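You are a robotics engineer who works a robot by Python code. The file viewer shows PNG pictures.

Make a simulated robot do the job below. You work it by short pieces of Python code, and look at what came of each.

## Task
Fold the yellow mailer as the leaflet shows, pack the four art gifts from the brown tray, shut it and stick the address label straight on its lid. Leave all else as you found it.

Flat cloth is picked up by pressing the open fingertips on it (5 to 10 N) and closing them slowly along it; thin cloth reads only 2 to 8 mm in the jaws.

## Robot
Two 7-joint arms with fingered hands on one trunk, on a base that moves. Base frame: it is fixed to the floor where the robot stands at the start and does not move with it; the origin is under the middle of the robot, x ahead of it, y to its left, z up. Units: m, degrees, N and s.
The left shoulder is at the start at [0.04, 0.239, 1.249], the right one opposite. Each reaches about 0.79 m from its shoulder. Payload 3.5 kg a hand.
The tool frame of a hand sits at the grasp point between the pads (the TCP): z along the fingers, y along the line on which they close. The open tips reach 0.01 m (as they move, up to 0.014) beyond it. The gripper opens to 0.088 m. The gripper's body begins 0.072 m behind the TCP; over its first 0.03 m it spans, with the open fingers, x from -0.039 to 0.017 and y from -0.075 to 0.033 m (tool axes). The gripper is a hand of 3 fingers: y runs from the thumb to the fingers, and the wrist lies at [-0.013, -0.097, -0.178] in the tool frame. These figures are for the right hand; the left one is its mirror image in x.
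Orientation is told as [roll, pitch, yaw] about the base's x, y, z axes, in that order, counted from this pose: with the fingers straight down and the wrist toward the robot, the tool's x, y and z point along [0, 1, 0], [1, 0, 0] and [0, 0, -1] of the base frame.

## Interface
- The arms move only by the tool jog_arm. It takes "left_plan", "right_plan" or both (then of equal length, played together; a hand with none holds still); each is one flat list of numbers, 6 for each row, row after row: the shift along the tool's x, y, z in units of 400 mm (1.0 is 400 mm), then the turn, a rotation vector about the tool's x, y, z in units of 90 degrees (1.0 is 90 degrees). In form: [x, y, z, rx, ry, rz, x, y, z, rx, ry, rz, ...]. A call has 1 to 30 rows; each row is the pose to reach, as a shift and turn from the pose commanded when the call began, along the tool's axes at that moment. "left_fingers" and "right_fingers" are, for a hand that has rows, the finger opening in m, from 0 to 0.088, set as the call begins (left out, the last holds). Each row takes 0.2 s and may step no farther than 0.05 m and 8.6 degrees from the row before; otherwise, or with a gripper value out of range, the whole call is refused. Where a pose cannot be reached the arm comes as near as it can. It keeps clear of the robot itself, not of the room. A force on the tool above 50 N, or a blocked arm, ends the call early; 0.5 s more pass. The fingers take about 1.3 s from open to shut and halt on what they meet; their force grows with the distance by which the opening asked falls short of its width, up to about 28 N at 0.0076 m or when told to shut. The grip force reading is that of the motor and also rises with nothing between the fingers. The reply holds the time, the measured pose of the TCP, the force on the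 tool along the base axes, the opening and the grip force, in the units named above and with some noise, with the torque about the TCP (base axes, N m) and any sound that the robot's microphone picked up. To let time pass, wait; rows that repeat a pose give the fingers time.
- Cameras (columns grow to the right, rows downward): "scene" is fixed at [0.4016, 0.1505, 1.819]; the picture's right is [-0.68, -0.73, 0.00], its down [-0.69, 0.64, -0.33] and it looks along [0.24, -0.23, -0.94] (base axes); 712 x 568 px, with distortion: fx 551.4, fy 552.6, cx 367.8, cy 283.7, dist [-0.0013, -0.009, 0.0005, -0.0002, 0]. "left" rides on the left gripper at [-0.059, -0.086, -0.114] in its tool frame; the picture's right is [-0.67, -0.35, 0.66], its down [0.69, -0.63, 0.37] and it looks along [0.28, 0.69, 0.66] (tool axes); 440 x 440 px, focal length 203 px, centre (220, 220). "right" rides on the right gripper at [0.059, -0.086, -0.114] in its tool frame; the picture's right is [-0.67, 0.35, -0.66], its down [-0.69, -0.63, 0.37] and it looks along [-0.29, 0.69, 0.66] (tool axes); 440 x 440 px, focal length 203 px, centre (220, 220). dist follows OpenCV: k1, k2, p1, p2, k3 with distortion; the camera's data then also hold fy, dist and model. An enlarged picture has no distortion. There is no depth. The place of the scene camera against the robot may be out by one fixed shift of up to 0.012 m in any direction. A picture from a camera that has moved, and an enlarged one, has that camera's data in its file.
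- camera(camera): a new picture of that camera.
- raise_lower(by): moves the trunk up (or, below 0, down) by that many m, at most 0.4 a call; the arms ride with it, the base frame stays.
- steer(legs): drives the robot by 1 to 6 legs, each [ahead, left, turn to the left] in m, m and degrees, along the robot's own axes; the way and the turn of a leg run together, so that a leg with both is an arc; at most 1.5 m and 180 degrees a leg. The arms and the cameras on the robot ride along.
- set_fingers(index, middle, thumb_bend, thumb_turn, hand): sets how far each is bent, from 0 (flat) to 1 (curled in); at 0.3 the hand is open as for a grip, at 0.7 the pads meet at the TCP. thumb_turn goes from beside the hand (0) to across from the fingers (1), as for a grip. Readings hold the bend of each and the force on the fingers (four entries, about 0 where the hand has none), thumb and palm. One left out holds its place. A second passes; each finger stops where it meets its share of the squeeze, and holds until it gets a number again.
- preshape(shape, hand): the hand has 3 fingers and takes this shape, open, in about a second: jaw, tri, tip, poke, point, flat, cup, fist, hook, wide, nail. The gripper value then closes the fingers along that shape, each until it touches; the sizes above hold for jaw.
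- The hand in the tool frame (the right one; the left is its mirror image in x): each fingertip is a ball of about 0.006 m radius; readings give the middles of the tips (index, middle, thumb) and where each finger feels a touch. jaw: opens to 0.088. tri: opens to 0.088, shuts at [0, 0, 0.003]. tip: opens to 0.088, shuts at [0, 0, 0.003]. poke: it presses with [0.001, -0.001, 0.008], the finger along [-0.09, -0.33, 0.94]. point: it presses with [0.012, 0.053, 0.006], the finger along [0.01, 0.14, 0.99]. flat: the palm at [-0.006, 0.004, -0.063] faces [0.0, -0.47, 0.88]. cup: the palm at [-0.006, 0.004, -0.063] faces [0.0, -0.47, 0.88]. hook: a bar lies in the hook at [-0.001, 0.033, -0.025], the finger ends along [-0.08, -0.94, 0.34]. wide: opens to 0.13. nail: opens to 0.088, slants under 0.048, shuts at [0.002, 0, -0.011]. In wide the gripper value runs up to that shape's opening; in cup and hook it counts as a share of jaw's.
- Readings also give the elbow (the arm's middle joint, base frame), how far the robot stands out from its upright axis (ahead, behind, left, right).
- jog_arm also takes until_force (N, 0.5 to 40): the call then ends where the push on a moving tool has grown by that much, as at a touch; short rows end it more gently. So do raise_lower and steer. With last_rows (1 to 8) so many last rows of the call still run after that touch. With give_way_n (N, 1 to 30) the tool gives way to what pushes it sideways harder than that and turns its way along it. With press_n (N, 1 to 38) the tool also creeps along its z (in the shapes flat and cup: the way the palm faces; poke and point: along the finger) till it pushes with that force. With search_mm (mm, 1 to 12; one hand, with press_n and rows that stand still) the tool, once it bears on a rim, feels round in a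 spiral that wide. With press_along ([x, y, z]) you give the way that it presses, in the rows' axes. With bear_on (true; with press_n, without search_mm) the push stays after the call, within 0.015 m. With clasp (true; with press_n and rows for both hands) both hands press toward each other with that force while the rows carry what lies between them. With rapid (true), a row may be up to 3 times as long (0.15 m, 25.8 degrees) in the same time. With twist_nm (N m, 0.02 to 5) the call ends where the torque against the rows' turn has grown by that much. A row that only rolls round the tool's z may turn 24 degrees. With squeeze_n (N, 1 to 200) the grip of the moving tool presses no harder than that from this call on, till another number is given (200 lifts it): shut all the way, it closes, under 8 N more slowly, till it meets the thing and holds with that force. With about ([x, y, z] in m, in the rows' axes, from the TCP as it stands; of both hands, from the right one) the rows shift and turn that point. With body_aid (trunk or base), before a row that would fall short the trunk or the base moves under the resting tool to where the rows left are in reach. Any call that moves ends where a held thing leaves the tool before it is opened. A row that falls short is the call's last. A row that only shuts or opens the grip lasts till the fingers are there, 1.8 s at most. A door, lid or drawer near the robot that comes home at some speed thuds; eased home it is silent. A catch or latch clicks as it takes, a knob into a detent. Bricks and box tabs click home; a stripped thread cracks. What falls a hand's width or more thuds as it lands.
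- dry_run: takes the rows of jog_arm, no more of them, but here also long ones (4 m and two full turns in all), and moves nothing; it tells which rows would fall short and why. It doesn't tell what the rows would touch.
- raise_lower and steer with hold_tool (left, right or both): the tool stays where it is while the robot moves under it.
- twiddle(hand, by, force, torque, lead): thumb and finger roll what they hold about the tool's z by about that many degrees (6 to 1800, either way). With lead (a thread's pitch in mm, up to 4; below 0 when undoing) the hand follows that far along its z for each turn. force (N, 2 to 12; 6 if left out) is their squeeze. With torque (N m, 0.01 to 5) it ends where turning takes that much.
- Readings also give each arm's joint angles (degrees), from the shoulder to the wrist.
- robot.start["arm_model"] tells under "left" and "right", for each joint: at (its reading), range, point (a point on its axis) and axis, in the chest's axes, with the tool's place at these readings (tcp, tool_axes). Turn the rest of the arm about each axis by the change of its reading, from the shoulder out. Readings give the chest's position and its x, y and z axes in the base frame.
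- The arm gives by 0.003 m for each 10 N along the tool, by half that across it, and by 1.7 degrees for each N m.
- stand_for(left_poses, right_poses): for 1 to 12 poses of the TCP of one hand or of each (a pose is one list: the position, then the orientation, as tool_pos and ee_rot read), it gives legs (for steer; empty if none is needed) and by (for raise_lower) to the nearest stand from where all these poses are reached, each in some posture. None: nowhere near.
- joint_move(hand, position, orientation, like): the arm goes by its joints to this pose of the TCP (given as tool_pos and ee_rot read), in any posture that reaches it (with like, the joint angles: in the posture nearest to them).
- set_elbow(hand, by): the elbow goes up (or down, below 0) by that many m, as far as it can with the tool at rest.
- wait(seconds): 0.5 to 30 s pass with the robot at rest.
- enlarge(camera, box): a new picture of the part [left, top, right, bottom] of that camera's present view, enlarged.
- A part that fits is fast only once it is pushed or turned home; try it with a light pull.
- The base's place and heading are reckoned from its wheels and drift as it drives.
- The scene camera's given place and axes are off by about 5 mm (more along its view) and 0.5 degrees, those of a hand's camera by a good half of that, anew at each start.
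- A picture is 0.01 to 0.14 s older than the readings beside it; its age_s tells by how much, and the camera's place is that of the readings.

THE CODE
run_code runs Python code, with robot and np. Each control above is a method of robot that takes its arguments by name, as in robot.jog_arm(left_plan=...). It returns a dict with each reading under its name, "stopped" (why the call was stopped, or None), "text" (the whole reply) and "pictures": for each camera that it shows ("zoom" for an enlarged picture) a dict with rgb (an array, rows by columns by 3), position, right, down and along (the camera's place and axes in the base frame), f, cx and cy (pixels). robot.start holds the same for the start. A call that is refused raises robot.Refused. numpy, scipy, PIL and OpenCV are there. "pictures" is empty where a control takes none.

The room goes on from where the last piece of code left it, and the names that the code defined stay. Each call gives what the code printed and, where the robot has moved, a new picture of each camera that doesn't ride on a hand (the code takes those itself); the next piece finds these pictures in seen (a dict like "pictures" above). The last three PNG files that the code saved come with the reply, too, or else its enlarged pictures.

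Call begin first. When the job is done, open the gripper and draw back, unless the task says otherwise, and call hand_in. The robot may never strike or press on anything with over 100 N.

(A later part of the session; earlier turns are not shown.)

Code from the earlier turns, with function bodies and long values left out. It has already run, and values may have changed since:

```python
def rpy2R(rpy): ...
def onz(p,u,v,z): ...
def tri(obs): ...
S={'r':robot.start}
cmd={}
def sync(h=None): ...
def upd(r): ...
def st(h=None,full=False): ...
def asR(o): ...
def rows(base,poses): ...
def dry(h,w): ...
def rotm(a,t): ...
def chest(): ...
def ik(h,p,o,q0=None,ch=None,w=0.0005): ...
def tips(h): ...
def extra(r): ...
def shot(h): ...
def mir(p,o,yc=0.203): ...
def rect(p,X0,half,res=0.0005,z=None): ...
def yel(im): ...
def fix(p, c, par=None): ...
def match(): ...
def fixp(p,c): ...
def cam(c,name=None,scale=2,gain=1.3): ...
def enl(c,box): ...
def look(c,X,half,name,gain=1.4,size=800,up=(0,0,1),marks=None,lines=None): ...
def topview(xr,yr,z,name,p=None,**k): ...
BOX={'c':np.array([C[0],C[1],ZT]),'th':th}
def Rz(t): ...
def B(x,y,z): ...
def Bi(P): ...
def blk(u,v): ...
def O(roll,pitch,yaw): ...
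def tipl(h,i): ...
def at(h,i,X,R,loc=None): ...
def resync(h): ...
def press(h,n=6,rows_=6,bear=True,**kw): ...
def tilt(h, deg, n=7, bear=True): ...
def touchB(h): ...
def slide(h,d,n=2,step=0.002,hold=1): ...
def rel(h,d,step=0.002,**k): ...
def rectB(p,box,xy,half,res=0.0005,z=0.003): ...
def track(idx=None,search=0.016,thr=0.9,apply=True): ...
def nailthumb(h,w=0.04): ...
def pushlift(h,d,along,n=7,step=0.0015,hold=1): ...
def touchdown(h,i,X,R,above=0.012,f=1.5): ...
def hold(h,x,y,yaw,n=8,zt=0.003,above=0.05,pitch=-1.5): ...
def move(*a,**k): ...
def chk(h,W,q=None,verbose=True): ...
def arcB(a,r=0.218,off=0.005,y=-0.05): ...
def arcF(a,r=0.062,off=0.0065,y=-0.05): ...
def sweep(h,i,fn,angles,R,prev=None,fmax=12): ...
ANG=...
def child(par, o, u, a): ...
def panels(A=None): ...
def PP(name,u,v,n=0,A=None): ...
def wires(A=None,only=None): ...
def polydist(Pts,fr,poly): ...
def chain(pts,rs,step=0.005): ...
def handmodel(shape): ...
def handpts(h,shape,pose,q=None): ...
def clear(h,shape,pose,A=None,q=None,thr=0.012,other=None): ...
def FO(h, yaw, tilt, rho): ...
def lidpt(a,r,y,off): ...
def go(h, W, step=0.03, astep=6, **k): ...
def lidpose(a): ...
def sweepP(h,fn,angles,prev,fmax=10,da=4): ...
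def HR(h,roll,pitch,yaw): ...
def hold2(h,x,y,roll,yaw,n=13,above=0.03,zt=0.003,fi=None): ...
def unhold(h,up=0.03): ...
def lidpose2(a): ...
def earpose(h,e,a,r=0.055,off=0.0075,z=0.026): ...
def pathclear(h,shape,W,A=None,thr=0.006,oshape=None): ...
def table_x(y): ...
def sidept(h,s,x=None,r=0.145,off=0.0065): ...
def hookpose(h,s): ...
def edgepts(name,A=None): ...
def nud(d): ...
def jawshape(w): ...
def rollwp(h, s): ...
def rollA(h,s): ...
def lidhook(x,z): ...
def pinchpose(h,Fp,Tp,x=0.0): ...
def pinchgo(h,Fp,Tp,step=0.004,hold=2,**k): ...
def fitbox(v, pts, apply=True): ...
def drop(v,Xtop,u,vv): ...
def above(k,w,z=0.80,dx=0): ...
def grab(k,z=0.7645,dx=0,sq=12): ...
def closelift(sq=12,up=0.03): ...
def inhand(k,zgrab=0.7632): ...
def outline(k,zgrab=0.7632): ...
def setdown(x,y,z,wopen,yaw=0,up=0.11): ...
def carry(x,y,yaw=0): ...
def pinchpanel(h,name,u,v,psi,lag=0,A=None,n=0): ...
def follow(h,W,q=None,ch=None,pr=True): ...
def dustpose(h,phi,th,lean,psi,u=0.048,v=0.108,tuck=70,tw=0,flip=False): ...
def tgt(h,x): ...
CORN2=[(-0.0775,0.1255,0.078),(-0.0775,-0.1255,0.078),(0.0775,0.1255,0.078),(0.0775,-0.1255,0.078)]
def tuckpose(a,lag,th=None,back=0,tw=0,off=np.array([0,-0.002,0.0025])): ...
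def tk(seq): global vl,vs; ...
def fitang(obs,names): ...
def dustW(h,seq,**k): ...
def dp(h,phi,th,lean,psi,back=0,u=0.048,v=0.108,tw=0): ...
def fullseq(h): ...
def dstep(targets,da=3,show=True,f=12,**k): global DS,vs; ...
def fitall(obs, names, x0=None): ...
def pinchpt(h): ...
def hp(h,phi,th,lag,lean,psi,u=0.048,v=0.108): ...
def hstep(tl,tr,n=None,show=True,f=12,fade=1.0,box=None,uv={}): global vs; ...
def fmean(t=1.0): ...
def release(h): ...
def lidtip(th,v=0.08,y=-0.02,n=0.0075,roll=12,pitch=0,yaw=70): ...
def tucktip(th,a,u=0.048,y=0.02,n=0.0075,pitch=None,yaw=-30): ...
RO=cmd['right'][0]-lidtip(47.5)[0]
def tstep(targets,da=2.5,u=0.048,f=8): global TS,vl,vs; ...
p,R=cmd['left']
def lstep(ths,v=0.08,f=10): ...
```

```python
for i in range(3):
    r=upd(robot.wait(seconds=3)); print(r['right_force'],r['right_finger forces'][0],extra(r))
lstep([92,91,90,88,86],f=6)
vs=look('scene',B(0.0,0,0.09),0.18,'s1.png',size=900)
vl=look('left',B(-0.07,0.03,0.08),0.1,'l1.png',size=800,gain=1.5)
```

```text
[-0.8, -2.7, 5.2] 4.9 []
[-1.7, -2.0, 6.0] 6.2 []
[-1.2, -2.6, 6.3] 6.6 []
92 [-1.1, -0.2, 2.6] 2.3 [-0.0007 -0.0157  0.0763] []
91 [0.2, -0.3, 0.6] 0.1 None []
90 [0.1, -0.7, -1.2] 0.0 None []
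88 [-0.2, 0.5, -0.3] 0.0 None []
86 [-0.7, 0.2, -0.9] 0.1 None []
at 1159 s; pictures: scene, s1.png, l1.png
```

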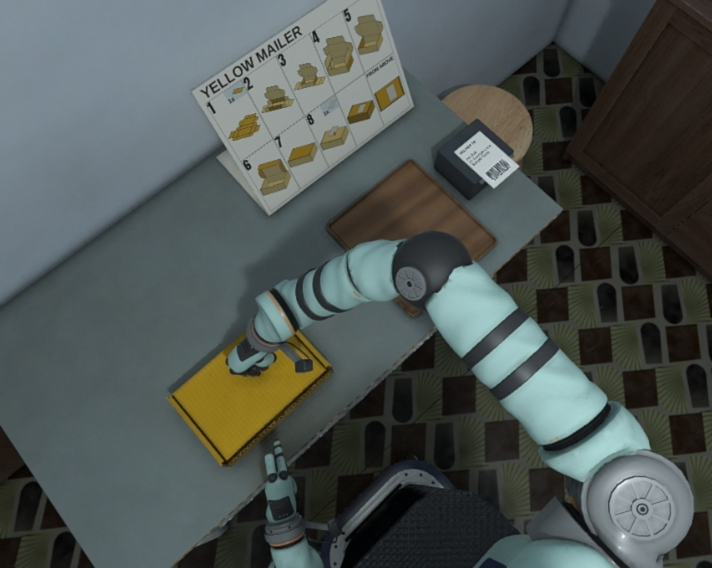

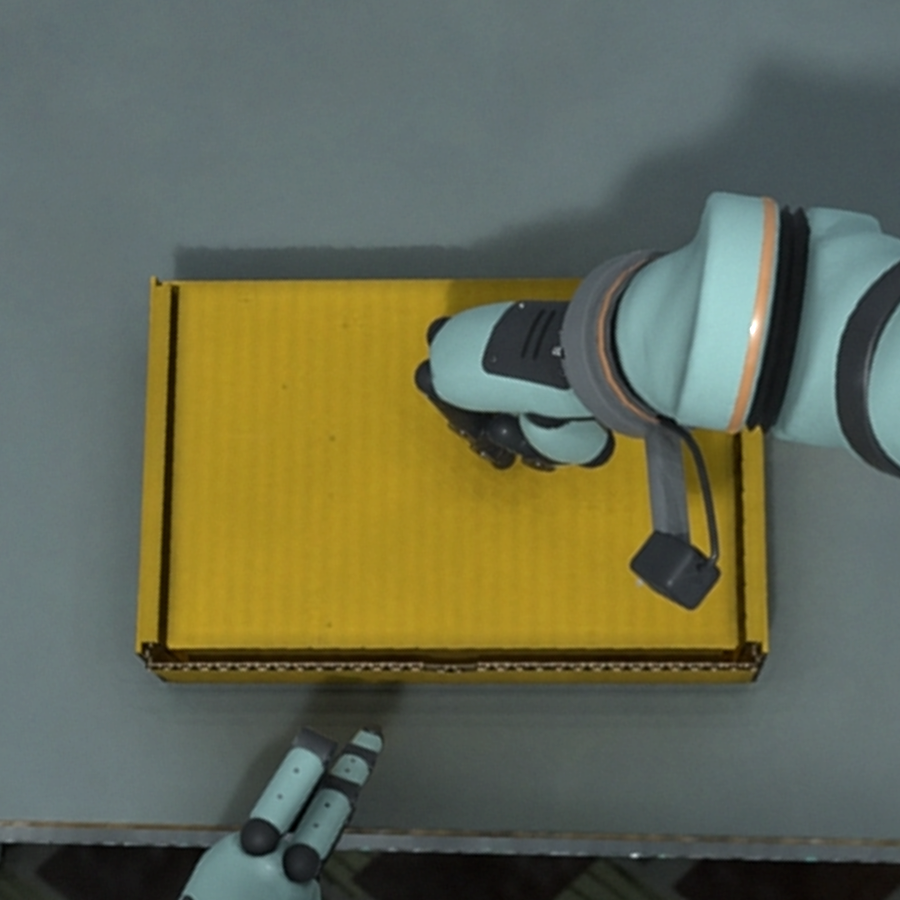

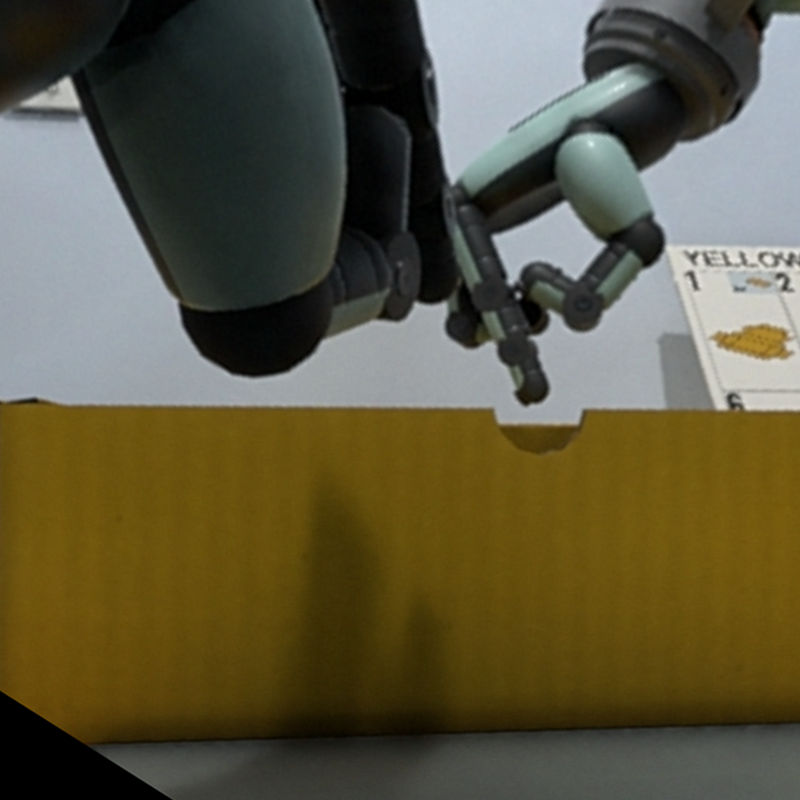

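```python
ANG.update({'lid':91.5,'tuck':86})
sync('right'); p,R=cmd['right']
W=[(p+[0,0,0.07],R),(np.array([0.62,-0.05,0.95]),rpy2R([0,-15,35])),(np.array([0.58,-0.30,0.93]),rpy2R([0,-35,-20]))]
follow('right',W)
go('right',W[:1]); r=upd(robot.set_elbow(hand='right',by=-0.15)); sync('right'); st('right',True)
go('right',W[1:]); r=upd(robot.preshape(shape='jaw',hand='right')); sync('right'); st('right',True)
vs=look('scene',B(0.0,0,0.08),0.16,'s1.png',size=1000)
vp=look('scene',[0.70,-0.455,0.85],0.1,'s2.png',size=900,gain=1.1)
vr=look('right',[0.70,-0.455,0.84],0.1,'r1.png',size=900,gain=1.1)
```

```text
[0.664 0.169 0.913] [ 110.   32. -131.   82.   -9.   23.  114.] 0.0 0.0 margin 16
[ 0.62 -0.05  0.95] [ 100.   84. -126.  120.  -13.  -15.  118.] 0.0 0.0 margin 21
[ 0.58 -0.3   0.93] [  73.  100. -121.  119.  -14.  -68.  163.] 0.0 0.0 margin 9
right pos [0.6623 0.1682 0.9121] rot [7.1, 3.6, 65.2] F [0.2, -0.2, -0.2] w 0.0 gf 0.1 ff [0.0, 0.0, 0.0, 0.1, 0.1, 0.0]
    joints [74.1, 40.3, -72.8, 83.8, -103.7, 57.8, 154.3] elbow [0.4785, -0.1469, 1.142] tips [[0.0018, 0.0007, 0.0032], [-0.0073, -0.0027, -0.0394], [0.0052, -0.0035, -0.0339]]
right pos [ 0.5795 -0.2975  0.9292] rot [0.1, -34.9, -19.9] F [0.2, -0.4, -0.6] w 0.0808 gf 0.1 ff [0.0, 0.1, 0.0, 0.1, 0.0, 0.0]
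    joints [53.0, 101.5, -98.3, 120.7, -12.9, -66.1, 157.5] elbow [0.251, -0.3319, 1.2486] tips [[0.0037, 0.0472, 0.0036], [-0.0089, 0.0459, 0.0037], [0.0009, -0.0461, 0.0024]]
at 1170 s; pictures: scene, s1.png, s2.png, r1.png
```

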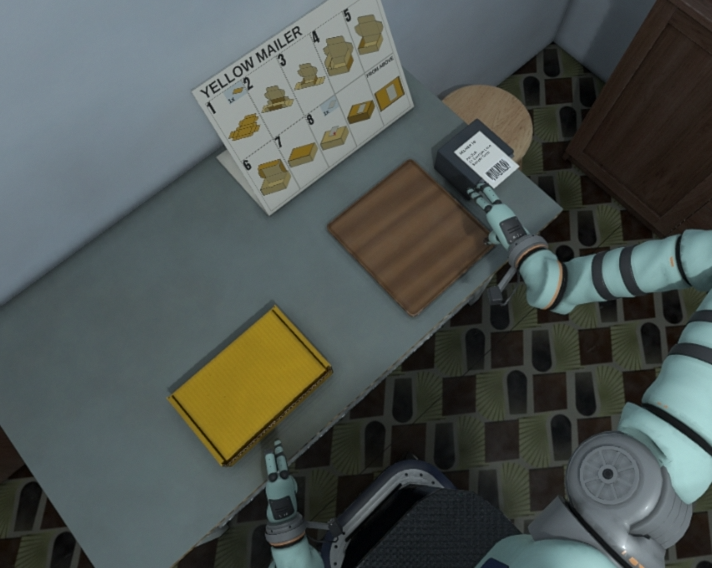

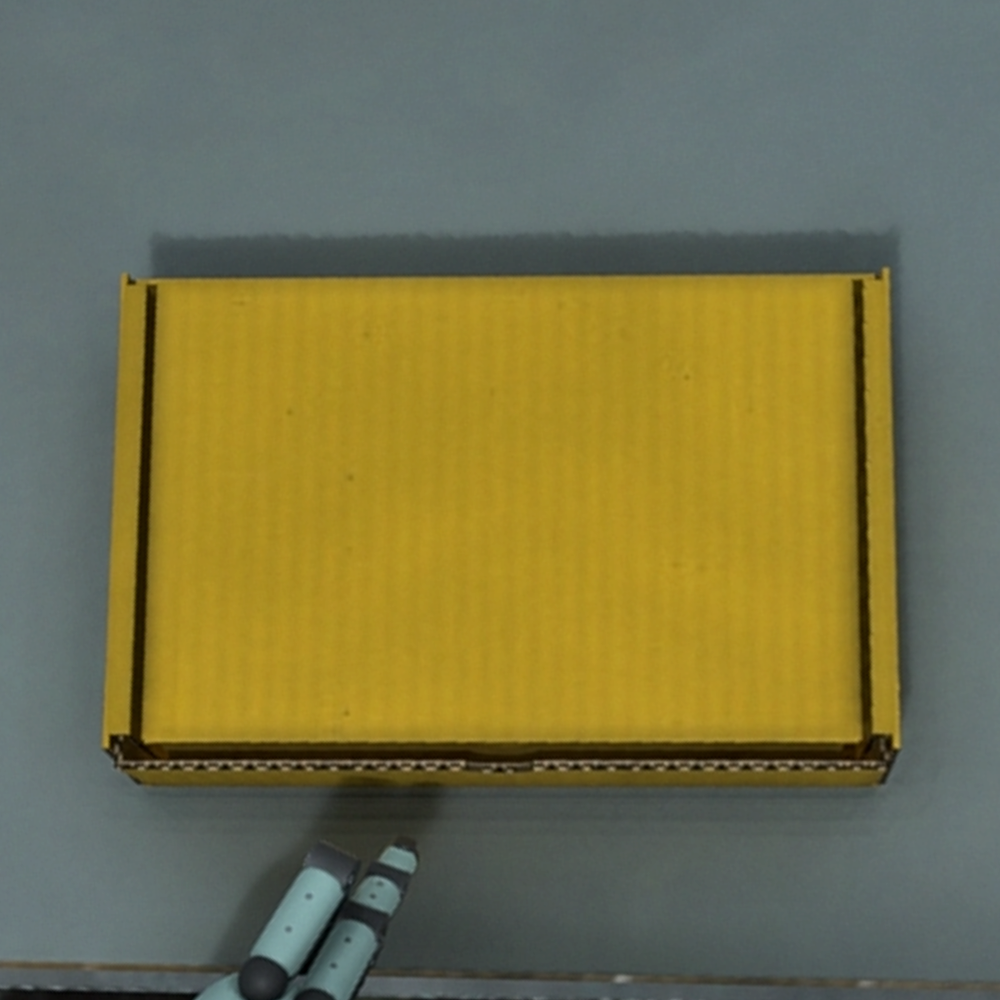

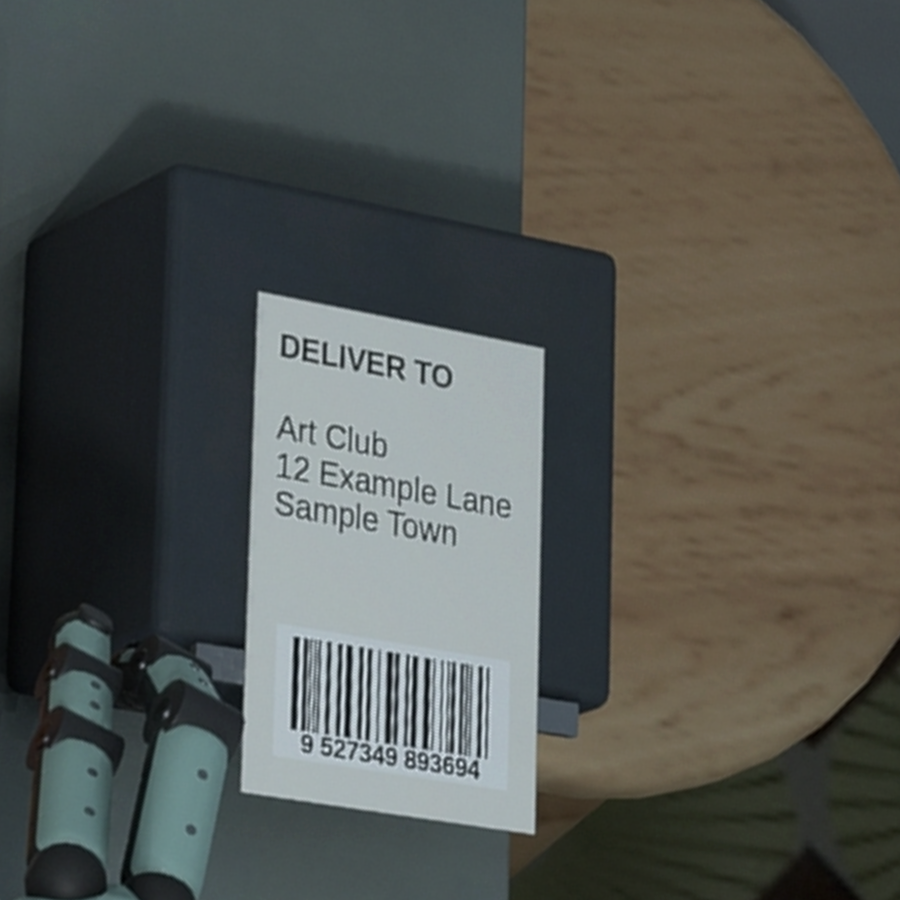

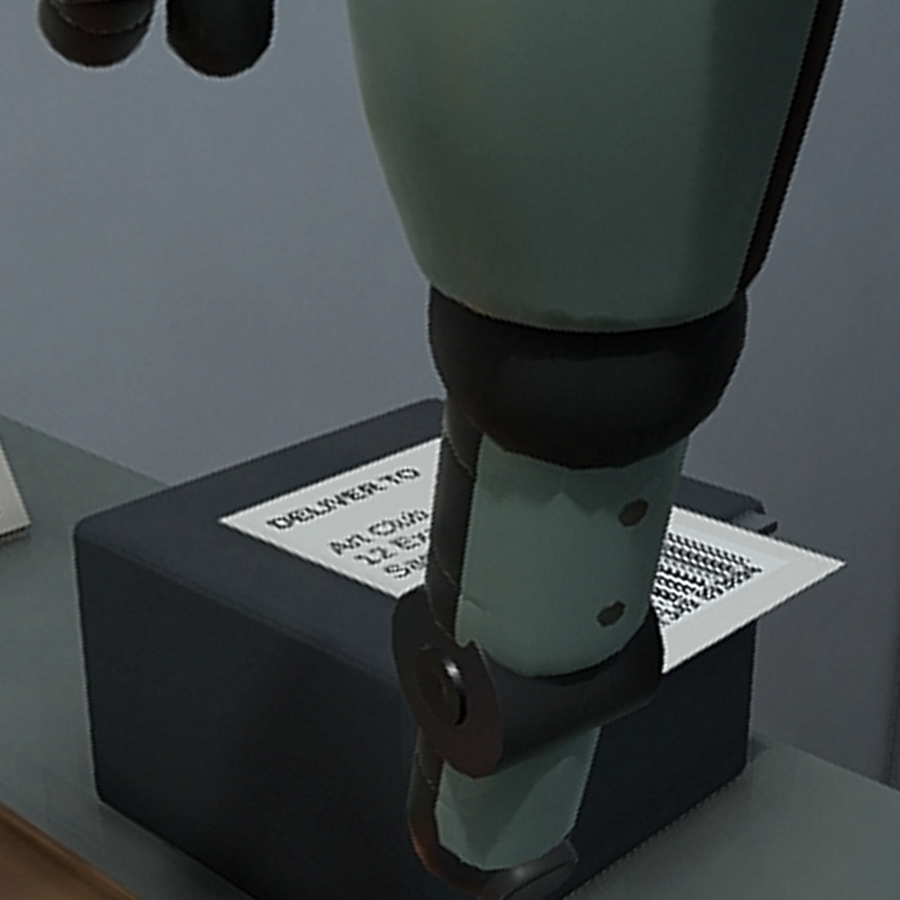

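```python
a,e1=tri([(vp,259,291),(vr,219,520)]); b,e2=tri([(vp,535,834),(vr,847,565)]); print(a.round(4),b.round(4),e1,e2)
zl=(a[2]+b[2])/2
LC=np.array([onz(vp,u,v,zl) for u,v in[(259,291),(545,349),(535,834),(241,792)]]); print(LC.round(4))
ex=(LC[0]+LC[1]-LC[2]-LC[3])/2; ey=(LC[0]+LC[3]-LC[1]-LC[2])/2
print('len',np.linalg.norm(ex),np.linalg.norm(ey),'yaw',np.degrees(np.arctan2(ex[1],ex[0])),np.degrees(np.arctan2(-ey[0],ey[1])),'c',LC.mean(0))
print('bar',[onz(vp,u,v,zl-0.002).round(4) for u,v in[(196,643),(580,703),(578,737)]], tri([(vp,578,737),(vr,778,524)]))
print('printer',[onz(vp,u,v,zl-0.001).round(4) for u,v in[(170,165),(615,255),(608,707)]],onz(vp,8,693,0.75).round(4))
fitbox(vs,[(c,*u) for c,u in zip(CORN2,[(103,749),(901,749),(122,274),(890,268)])])
print('lid corners',[Bi(onz(vs,u,v,z)) for u,v,z in[(143,743,0.824),(862,742,0.824),(157,280,0.828),(853,277,0.828)]],'front wall top',Bi(onz(vs,300,766,0.827)),'bottom',Bi(onz(vs,300,785,0.750)))
```

```text
[ 0.7383 -0.4204  0.8235] [ 0.6219 -0.4952  0.8221] [0.0005664053343012562, 0.0005664053343014339] [0.00020359316311146012, 0.0002035931631113689]
[[ 0.7383 -0.4214  0.8228]
 [ 0.7361 -0.4982  0.8228]
 [ 0.6216 -0.4949  0.8228]
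 [ 0.6234 -0.418   0.8228]]
len 0.11475548799171863 0.07688358686628959 yaw -1.6691297704219998 -1.4855167946628594 c [ 0.6798 -0.4581  0.8228]
bar [array([ 0.656 , -0.4073,  0.8208]), array([ 0.6537, -0.5087,  0.8208]), array([ 0.6457, -0.5081,  0.8208])] (array([ 0.6462, -0.508 ,  0.8204]), [0.0004422055182851328, 0.0004422055182852835])
printer [array([ 0.7644, -0.3986,  0.8218]), array([ 0.7624, -0.5187,  0.8218]), array([ 0.6534, -0.5157,  0.8218])] [ 0.6563 -0.3978  0.75  ]
fit [0.6626 0.1912] -0.39170192936749887 [ 0.0016 -0.0001  0.0016 -0.0002 -0.0014  0.0001 -0.0018  0.0002]
lid corners [array([-0.0766,  0.1134,  0.075 ]), array([-0.0764, -0.1135,  0.075 ]), array([0.0764, 0.1137, 0.079 ]), array([ 0.076 , -0.1136,  0.079 ])] front wall top [-0.0845  0.0631  0.078 ] bottom [-0.0776  0.071   0.001 ]
at 1170 s; pictures: none, as the robot has not moved
```

```python
def RF(pd,yaw,roll=0):
    p,y=np.radians([pd,yaw]); z=np.array([np.cos(p)*np.cos(y),np.cos(p)*np.sin(y),-np.sin(p)]); yy=np.array([-np.sin(p)*np.cos(y),-np.sin(p)*np.sin(y),-np.cos(p)])
    return np.array([np.cross(yy,z),yy,z]).T@rotm([0,0,1],np.radians(roll))
LYAW=-1.6
Lpin=(LC[2]+LC[3])/2+Rz(np.radians(LYAW))@np.array([0.0105,0,0]); print(Lpin)
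cp,cR=chest()
for ch in((cp,cR),(np.array([0.176,0.2,1.115]),cR)):
  for dy in(-15,0,15,30):
    Pa=(Lpin,RF(0,LYAW+dy)); Pb=(B(-0.045,-0.02,0.103),Rz(BOX['th'])@rotm([0,1,0],np.radians(14))@RF(0,dy))
    best=None
    for q0 in([20,70,-30,90,60,-20,-40],[20,70,-30,90,-60,40,60],[20,60,-30,90,0,40,0],[30,60,-40,90,120,-50,-100]):
        q,e,ea=ik('right',*Pa,q0=q0,ch=ch)
        o=follow('right',[Pa,(Pa[0]+[-0.03,0,0.07],Pa[1]),(Pb[0]+[0,-0.25,0.05],Pb[1]),Pb],q=q,ch=ch,pr=False); mg=min(x[3] for x in o); er=max(x[1] for x in o)
        if er<0.001 and (best is None or mg>best[0]): best=(mg,[np.round(x[0]).tolist() for x in o])
    print(round(ch[0][2],2),dy,best)
```

```text
[ 0.633  -0.4567  0.8228]
1.2 -15 (np.float64(20.67800560409482), [[10.0, 67.0, -29.0, 65.0, 55.0, -8.0, -151.0], [-6.0, 76.0, -12.0, 82.0, 53.0, -17.0, -141.0], [16.0, 37.0, -26.0, 123.0, 42.0, -112.0, -90.0], [41.0, 9.0, -60.0, 94.0, 38.0, -124.0, -57.0]])
1.2 0 (np.float64(18.582011113249067), [[33.0, 76.0, -79.0, 53.0, 38.0, 26.0, -132.0], [27.0, 92.0, -72.0, 73.0, 46.0, 21.0, -136.0], [16.0, 52.0, -29.0, 125.0, 47.0, -88.0, -102.0], [41.0, 19.0, -63.0, 103.0, 37.0, -108.0, -70.0]])
1.2 15 (np.float64(19.94832710022854), [[37.0, 65.0, -89.0, 24.0, 14.0, 58.0, -127.0], [37.0, 88.0, -87.0, 57.0, 21.0, 46.0, -130.0], [30.0, 76.0, -51.0, 124.0, 47.0, -53.0, -108.0], [50.0, 32.0, -74.0, 109.0, 39.0, -86.0, -77.0]])
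1.2 30 None
1.12 -15 (np.float64(6.620022389079367), [[-7.0, 76.0, -9.0, 83.0, 58.0, -19.0, -145.0], [-28.0, 85.0, 10.0, 94.0, 63.0, -21.0, -140.0], [29.0, 55.0, -33.0, 137.0, 70.0, -128.0, -64.0], [70.0, 20.0, -79.0, 109.0, 83.0, -140.0, -17.0]])
1.12 0 None
1.12 15 (np.float64(7.088292448447078), [[11.0, 84.0, -39.0, 57.0, -18.0, 43.0, -106.0], [-6.0, 99.0, -30.0, 71.0, -3.0, 41.0, -110.0], [30.0, 88.0, -41.0, 137.0, 61.0, -58.0, -105.0], [60.0, 37.0, -74.0, 124.0, 55.0, -102.0, -64.0]])
1.12 30 None
at 1170 s; pictures: none, as the robot has not moved
```

```python
DY=-5
RL=RF(0,LYAW+DY)
p0,R0=cmd['right']
for sg in(1,-1):
    W=[(np.array([0.56,-0.34,0.96]),RF(35,-15,180-0.1)),(np.array([0.56,-0.38,0.95]),RF(25,-12,sg*120)),(np.array([0.56,-0.42,0.93]),RF(12,-10,sg*60)),(np.array([0.56,-0.45,0.88]),RL),(Lpin+[-0.05,0,0],RL)]
    print(sg); follow('right',W); print(robot.dry_run(right_plan=rows(cmd['right'],W))['text'][:300])
```

```text
1
[ 0.56 -0.34  0.96] [-18.  93. -26. 110. -44. -68. 170.] 0.0 0.0 margin 2
[ 0.56 -0.38  0.95] [ 20. 100. -75.  86. -89. -73. 170.] 0.0007 1.8 margin 2
[ 0.56 -0.42  0.93] [  27.  100.  -78.   75. -126.  -58.  136.] 0.0 0.0 margin 36
[ 0.56 -0.45  0.88] [ 14.  95. -64.  83. -91. -21.  23.] 0.0 0.0 margin 52
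[ 0.583 -0.457  0.823] [  21.   83.  -70.   68. -103.  -22.   34.] 0.0 0.0 margin 61
every row is in reach
right fingertips at the last pose, as now bent (base frame): [[0.584, -0.462, 0.773], [0.587, -0.449, 0.774], [0.585, -0.458, 0.871]]
-1
[ 0.56 -0.34  0.96] [-18.  93. -26. 110. -44. -68. 170.] 0.0 0.0 margin 2
[ 0.56 -0.38  0.95] [-19.  57.   1. 110. -22. -63. 170.] 0.0 0.0 margin 2
[ 0.56 -0.42  0.93] [-10.  37.  23. 106.  17. -61. 170.] 0.0 0.0 margin 2
[ 0.56 -0.45  0.88] [ -8.  41.  32.  82.  83. -54. 159.] 0.0 0.0 margin 13
[ 0.583 -0.457  0.823] [  0.  39.  29.  67.  86. -49. 145.] 0.0 0.0 margin 27
every row is in reach
right fingertips at the last pose, as now bent (base frame): [[0.584, -0.462, 0.773], [0.587, -0.449, 0.774], [0.585, -0.458, 0.871]]
at 1170 s; pictures: scene
```

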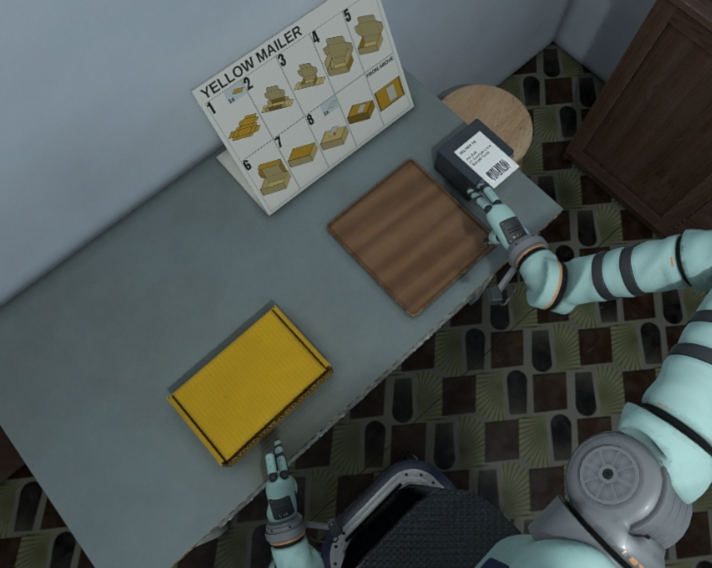

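```python
W=[(np.array([0.56,-0.34,0.96]),RF(45,-15,170)),(np.array([0.56,-0.38,0.95]),RF(32,-10,115)),(np.array([0.56,-0.42,0.93]),RF(14,-8,60)),(np.array([0.56,-0.45,0.88]),RL),(Lpin+[-0.05,0,0],RL)]
Rb=Rz(BOX['th'])@rotm([0,1,0],np.radians(14))@RF(0,DY)
W2=[(Lpin,RL),(Lpin+[-0.02,0,0.06],RL),(np.array([0.61,-0.3,0.9]),RL),(np.array([0.61,-0.1,0.9]),RL),(B(-0.045,-0.02,0.14),RL),(B(-0.045,-0.02,0.103),Rb)]
follow('right',W+W2); print(robot.dry_run(right_plan=rows(cmd['right'],W+W2))['text'][:300])
# left hand out of the way first
sync('left'); WL=[(B(-0.13,0.12,0.13),O(0,-50,-40)),(B(-0.06,0.26,0.17),O(0,-25,-70))]
follow('left',WL); print(pathclear('left','poke',WL,thr=0.015)); go('left',WL); sync('left'); st('left',True)
go('right',W[:1],rf=0.03); go('right',W[1:]); sync('right'); st('right',True)
vr=look('right',[0.66,-0.458,0.823],0.07,'r1.png',size=900,gain=1.1,marks=list(LC)+[Lpin])
vl=look('left',B(-0.075,0.12,0.05),0.06,'l1.png',size=800,gain=1.4)
```

```text
[ 0.56 -0.34  0.96] [-10. 105. -38. 112. -44. -59. 170.] 0.0 0.0 margin 2
[ 0.56 -0.38  0.95] [  71.  102. -130.   87.  -91.  -71.  170.] 0.0017 4.3 margin 2
[ 0.56 -0.42  0.93] [  79.   95. -145.   72. -106.  -71.  133.] 0.0 0.0 margin 2
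[ 0.56 -0.45  0.88] [  71.   92. -139.   83.  -71.  -41.   30.] 0.0 0.0 margin 8
[ 0.583 -0.457  0.823] [  60.   79. -135.   67.  -66.  -46.   38.] 0.0 0.0 margin 12
[ 0.633 -0.457  0.823] [  61.   72. -136.   58.  -71.  -41.   45.] 0.0 0.0 margin 11
[ 0.613 -0.457  0.883] [  73.   85. -139.   73.  -74.  -37.   38.] 0.0 0.0 margin 8
[ 0.61 -0.3   0.9 ] [  90.   87. -145.  108.  -25.  -44.  -14.] 0.0 0.0 margin 2
[ 0.61 -0.1   0.9 ] [  88.   64. -132.  127.   19.  -82.  -19.] 0.0 0.0 margin 15
[0.617 0.171 0.889] [  77.   21. -101.  104.   55. -114.  -20.] 0.0 0.0 margin 40
[0.617 0.171 0.852] [ 77.  22. -99. 101.  60. -99. -34.] 0.0 0.0 margin 43
every row is in reach
right fingertips at the last pose, as now bent (base frame): [[0.61, 0.166, 0.804], [0.612, 0.179, 0.805], [0.634, 0.17, 0.899]]
[0.533 0.312 0.879] [  46.   54. -103.   96.  -90.  -89.  170.] 0.004 9.3 margin 2
[0.604 0.452 0.919] [  91.   72. -144.  104.  -90.  -70.  170.] 0.0164 40.8 margin 2
{}
DRY left hand would fall short: row 3, 4, 5 (row 3: joint 7 at its end (1 is at the shoulder); short by 0.032 m and 7.0 degrees; another posture of the arm reaches the last pose; with body_aid the robot looks for a place from which the rows are in reach)
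Traceback (most recent call last):
  File "code173", line 7, in <module>
    follow('left',WL); print(pathclear('left','poke',WL,thr=0.015)); go('left',WL); sync('left'); st('left',True)
                                                                     ~~^^^^^^^^^^^
  File "code46", line 9, in go
    print('DRY',r['text'].split('\n')[0]); raise RuntimeError('out of reach')
                                           ^^^^^^^^^^^^^^^^^^^^^^^^^^^^^^^^^^
RuntimeError: out of reach
at 1170 s; pictures: scene
```

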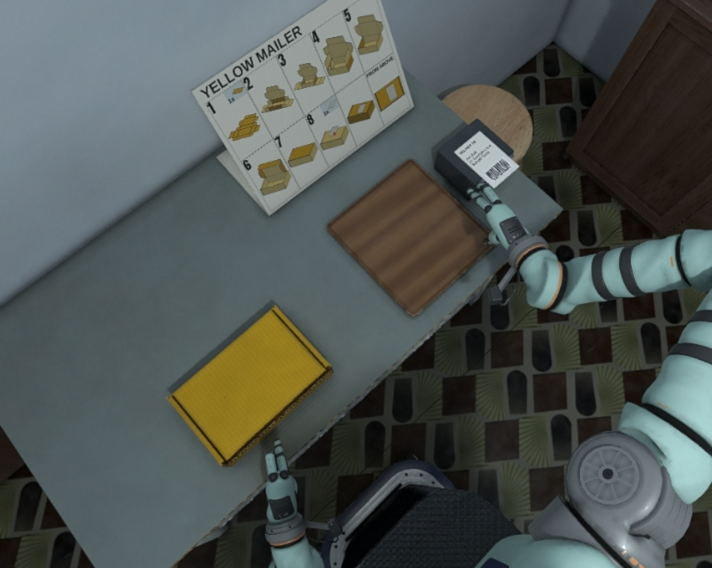

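```python
WL=[(B(-0.11,0.05,0.15),O(0,-45,-15)),(B(-0.04,0.12,0.17),O(0,-5,-10)),(B(-0.02,0.20,0.17),O(0,0,-50)),(B(-0.03,0.26,0.17),O(0,-15,-75))]
follow('left',WL); print(pathclear('left','poke',WL,thr=0.015)); print(robot.dry_run(left_plan=rows(cmd['left'],WL))['text'][:300])
```

```text
[0.553 0.242 0.899] [  19.   38.  -66.  102. -100.  -60.  142.] 0.0 0.0 margin 30
[0.623 0.311 0.919] [ 36.  58. -62. 121. -16. -44.  97.] 0.0 0.0 margin 23
[0.644 0.391 0.919] [ 42.  66. -55.  90. -35.  43.  73.] 0.0 0.0 margin 54
[0.634 0.451 0.919] [ 50.  54. -59.  50. -48. 109.  26.] 0.0 0.0 margin 48
{}
every row is in reach
left fingertips at the last pose, as now bent (base frame): [[0.612, 0.465, 0.877], [0.63, 0.501, 0.896], [0.618, 0.495, 0.899]]
at 1170 s; pictures: scene
```

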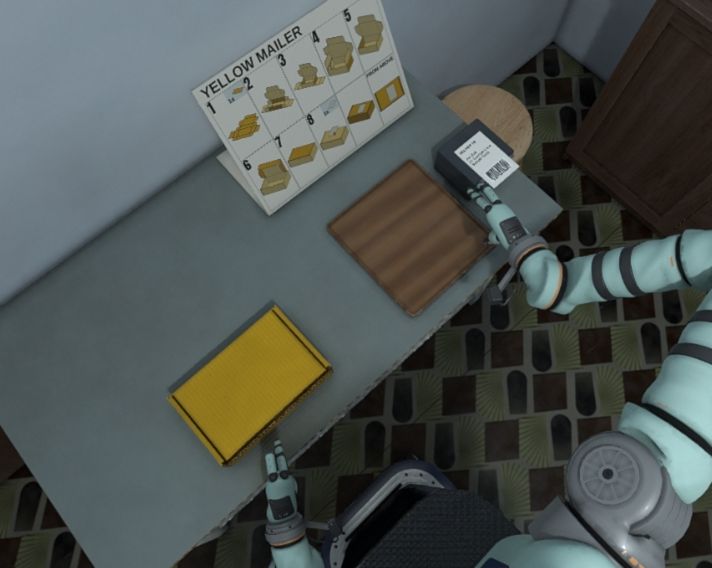

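```python
r=upd(robot.wait(seconds=0.5)); st('left',True); print(cmd['left'][0],tips('left').round(3))
print(robot.dry_run(left_plan=[0.]*6)['text'][:300])
for i in range(1,5): print(WL[i-1][0].round(3),robot.dry_run(left_plan=rows(cmd['left'],WL[:i]))['text'][:200].replace('\n',' '))
```

```text
left pos [0.5442 0.224  0.8494] rot [0.3, -67.8, -29.4] F [0.2, -0.4, -0.4] w 0.0 gf 0.2 ff [0.0, 0.0, 0.1, 0.1, 0.0, 0.0]
    joints [14.6, 32.3, -65.6, 99.7, -91.2, -55.7, 143.1] elbow [0.2591, 0.5753, 0.9335] tips [[-0.0019, 0.0003, 0.0032], [0.0076, -0.002, -0.04], [-0.0053, -0.003, -0.0337]]
[0.5442 0.224  0.8494] [[0.545 0.22  0.85 ]
 [0.519 0.256 0.842]
 [0.517 0.242 0.839]]
every row is in reach
left fingertips at the last pose, as now bent (base frame): [[0.546, 0.222, 0.849], [0.515, 0.25, 0.862], [0.514, 0.236, 0.86]]
[0.553 0.242 0.899] every row is in reach left fingertips at the last pose, as now bent (base frame): [[0.58, 0.243, 0.884], [0.554, 0.263, 0.913], [0.553, 0.249, 0.909]]
[0.623 0.311 0.919] every row is in reach left fingertips at the last pose, as now bent (base frame): [[0.631, 0.326, 0.865], [0.63, 0.345, 0.905], [0.627, 0.331, 0.902]]
[0.644 0.391 0.919] every row is in reach left fingertips at the last pose, as now bent (base frame): [[0.631, 0.409, 0.863], [0.646, 0.438, 0.893], [0.636, 0.428, 0.895]]
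[0.634 0.451 0.919] every row is in reach left fingertips at the last pose, as now bent (base frame): [[0.612, 0.465, 0.877], [0.63, 0.501, 0.896], [0.618, 0.495, 0.899]]
at 1171 s; pictures: scene
```

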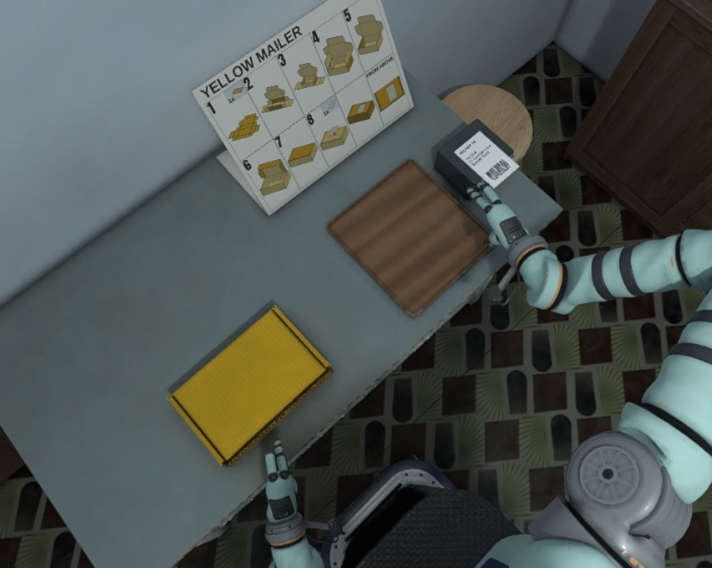

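```python
R0=np.array([[0,1,0],[1,0,0],[0,0,-1]],float)
sync('left'); sync('right')
for h in('left','right'): print(tips(h).round(3).tolist(), robot.dry_run(**{h+'_plan':[0.]*6})['text'].split('\n')[1])
```

```text
[[0.546, 0.221, 0.848], [0.515, 0.249, 0.863], [0.513, 0.235, 0.859]] left fingertips at the last pose, as now bent (base frame): [[0.546, 0.222, 0.849], [0.515, 0.25, 0.862], [0.514, 0.236, 0.86]]
[[0.62, -0.307, 0.955], [0.617, -0.32, 0.955], [0.541, -0.284, 0.9]] right fingertips at the last pose, as now bent (base frame): [[0.62, -0.308, 0.955], [0.617, -0.322, 0.955], [0.542, -0.285, 0.899]]
at 1173 s; pictures: scene
```

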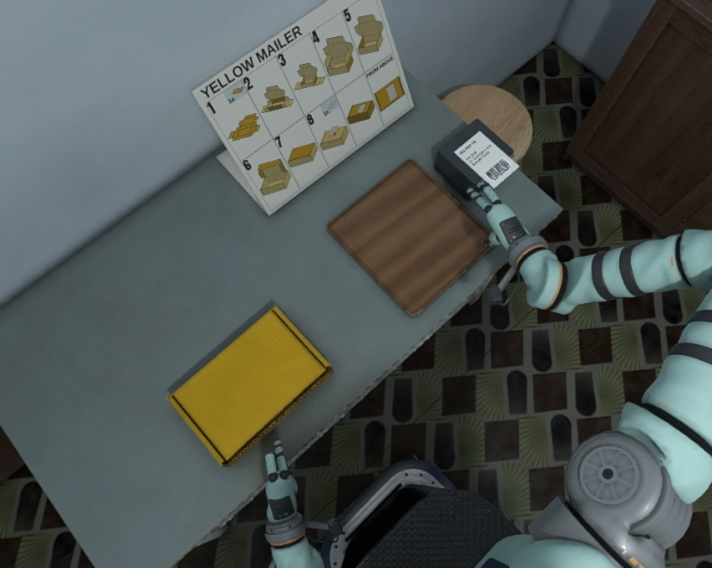

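```python
WL=[(B(-0.11,0.05,0.15),O(0,-45,-15)),(B(-0.04,0.12,0.17),O(0,-5,-10)),(B(-0.02,0.20,0.17),O(0,0,-50)),(B(-0.03,0.26,0.17),O(0,-15,-75))]
follow('left',WL); print(pathclear('left','poke',WL,thr=0.015))
go('left',WL); sync('left'); st('left',True)
vl=look('left',B(-0.07,0.12,0.05),0.06,'l1.png',size=800,gain=1.4)
WLab=[(np.array([0.56,-0.34,0.96]),RF(45,-15,170)),(np.array([0.56,-0.38,0.95]),RF(32,-10,115)),(np.array([0.56,-0.42,0.93]),RF(14,-8,60)),(np.array([0.56,-0.45,0.88]),RL),(Lpin+[-0.05,0,0],RL)]
print(robot.dry_run(right_plan=rows(cmd['right'],WLab+W2))['text'][:300])
```

```text
[0.553 0.242 0.899] [ 14.  31. -57. 124. -31. -66.  89.] 0.0 0.0 margin 20
[0.623 0.311 0.919] [  34.   32.  -34.  119.   50. -105.   76.] 0.0 0.0 margin 25
[0.644 0.391 0.919] [ 34.  44. -22. 103.  88. -87.  12.] 0.0 0.0 margin 41
[0.634 0.451 0.919] [ 28.  45.  -8.  88. 121. -94. -33.] 0.0 0.0 margin 43
{}
left pos [0.637  0.451  0.9189] rot [-0.1, -15.1, -75.6] F [0.3, -0.6, 0.4] w 0.0 gf 0.0 ff [0.0, 0.0, 0.1, 0.0, 0.0, 0.0]
    joints [28.1, 44.0, -7.0, 88.5, 121.0, -95.3, -31.8] elbow [0.3347, 0.6345, 1.0085] tips [[-0.0019, 0.0003, 0.0032], [0.0076, -0.002, -0.04], [-0.0053, -0.003, -0.0337]]
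every row is in reach
right fingertips at the last pose, as now bent (base frame): [[0.61, 0.165, 0.804], [0.612, 0.179, 0.803], [0.633, 0.17, 0.9]]
at 1181 s; pictures: scene, l1.png
```

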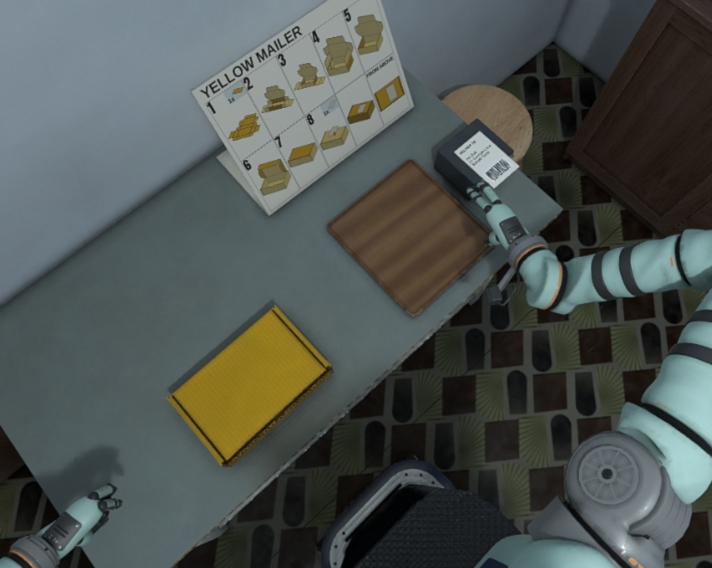

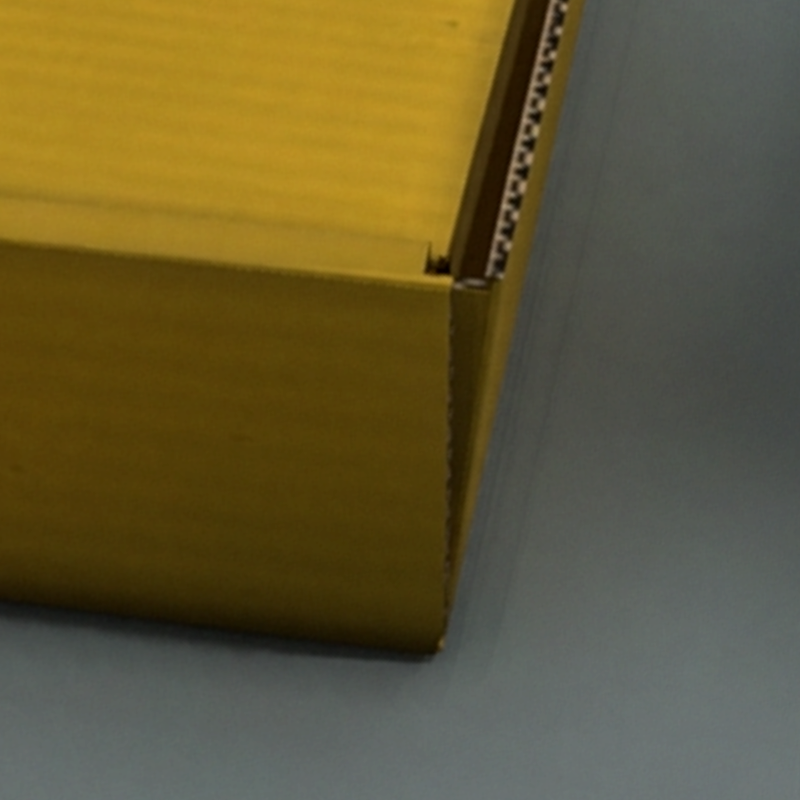

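```python
go('right',WLab[:1],rf=0.03); go('right',WLab[1:4]); sync('right'); st('right',True)
go('right',WLab[4:],step=0.015); sync('right'); st('right',True); print(tips('right').round(4))
vr=look('right',[0.66,-0.458,0.823],0.08,'r1.png',size=900,gain=1.1,marks=list(LC)+[Lpin])
```

```text
right pos [ 0.5599 -0.4499  0.8805] rot [177.3, 89.8, -9.7] F [-0.2, -0.2, 0.0] w 0.0299 gf 0.1 ff [0.1, 0.1, 0.1, 0.0, 0.0, 0.1]
    joints [-16.7, 58.5, 14.1, 82.6, -103.3, 31.2, -35.2] elbow [0.1313, -0.3008, 1.0502] tips [[0.0042, 0.021, 0.0027], [-0.0093, 0.0212, 0.0035], [-0.0002, -0.0219, 0.0028]]
right pos [ 0.5827 -0.4586  0.8215] rot [-151.2, 89.8, 22.5] F [0.8, 1.3, -0.1] w 0.0299 gf 0.0 ff [0.1, 0.0, 0.1, 0.1, 0.0, 0.0]
    joints [-5.0, 52.3, 9.6, 66.5, -94.6, 32.0, -54.8] elbow [0.1752, -0.2816, 1.0132] tips [[0.0042, 0.021, 0.0027], [-0.0093, 0.0212, 0.0035], [-0.0002, -0.0219, 0.0028]]
[[ 0.585  -0.463   0.8005]
 [ 0.5873 -0.4497  0.8003]
 [ 0.5854 -0.4587  0.8434]]
at 1195 s; pictures: scene, r1.png
```

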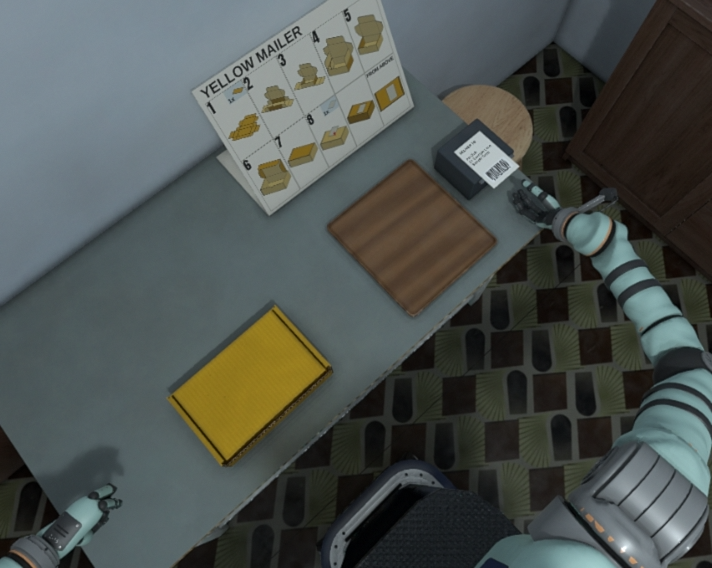

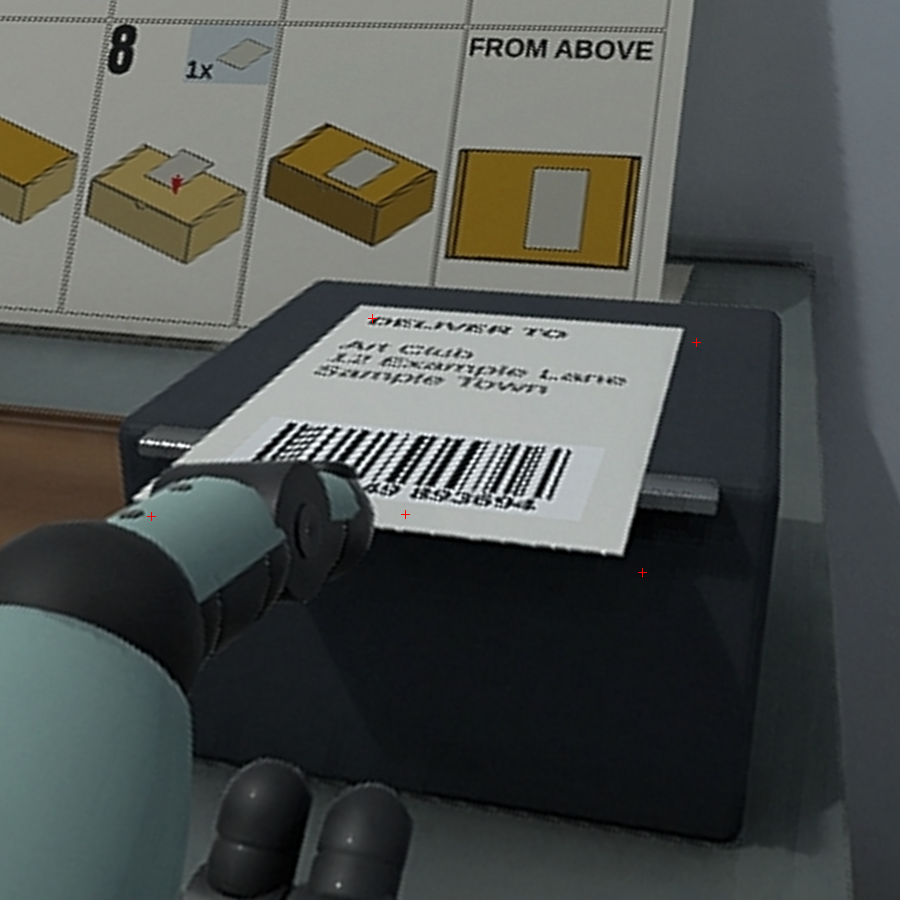

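```python
vr=look('right',[0.62,-0.458,0.82],0.07,'r1.png',size=1000,gain=1.3,marks=list(LC)+list(tips('right')))
vp=look('scene',[0.66,-0.455,0.83],0.11,'s2.png',size=1000,gain=1.3,marks=list(LC)+list(tips('right')))
```

```text
at 1195 s; pictures: r1.png, s2.png
```

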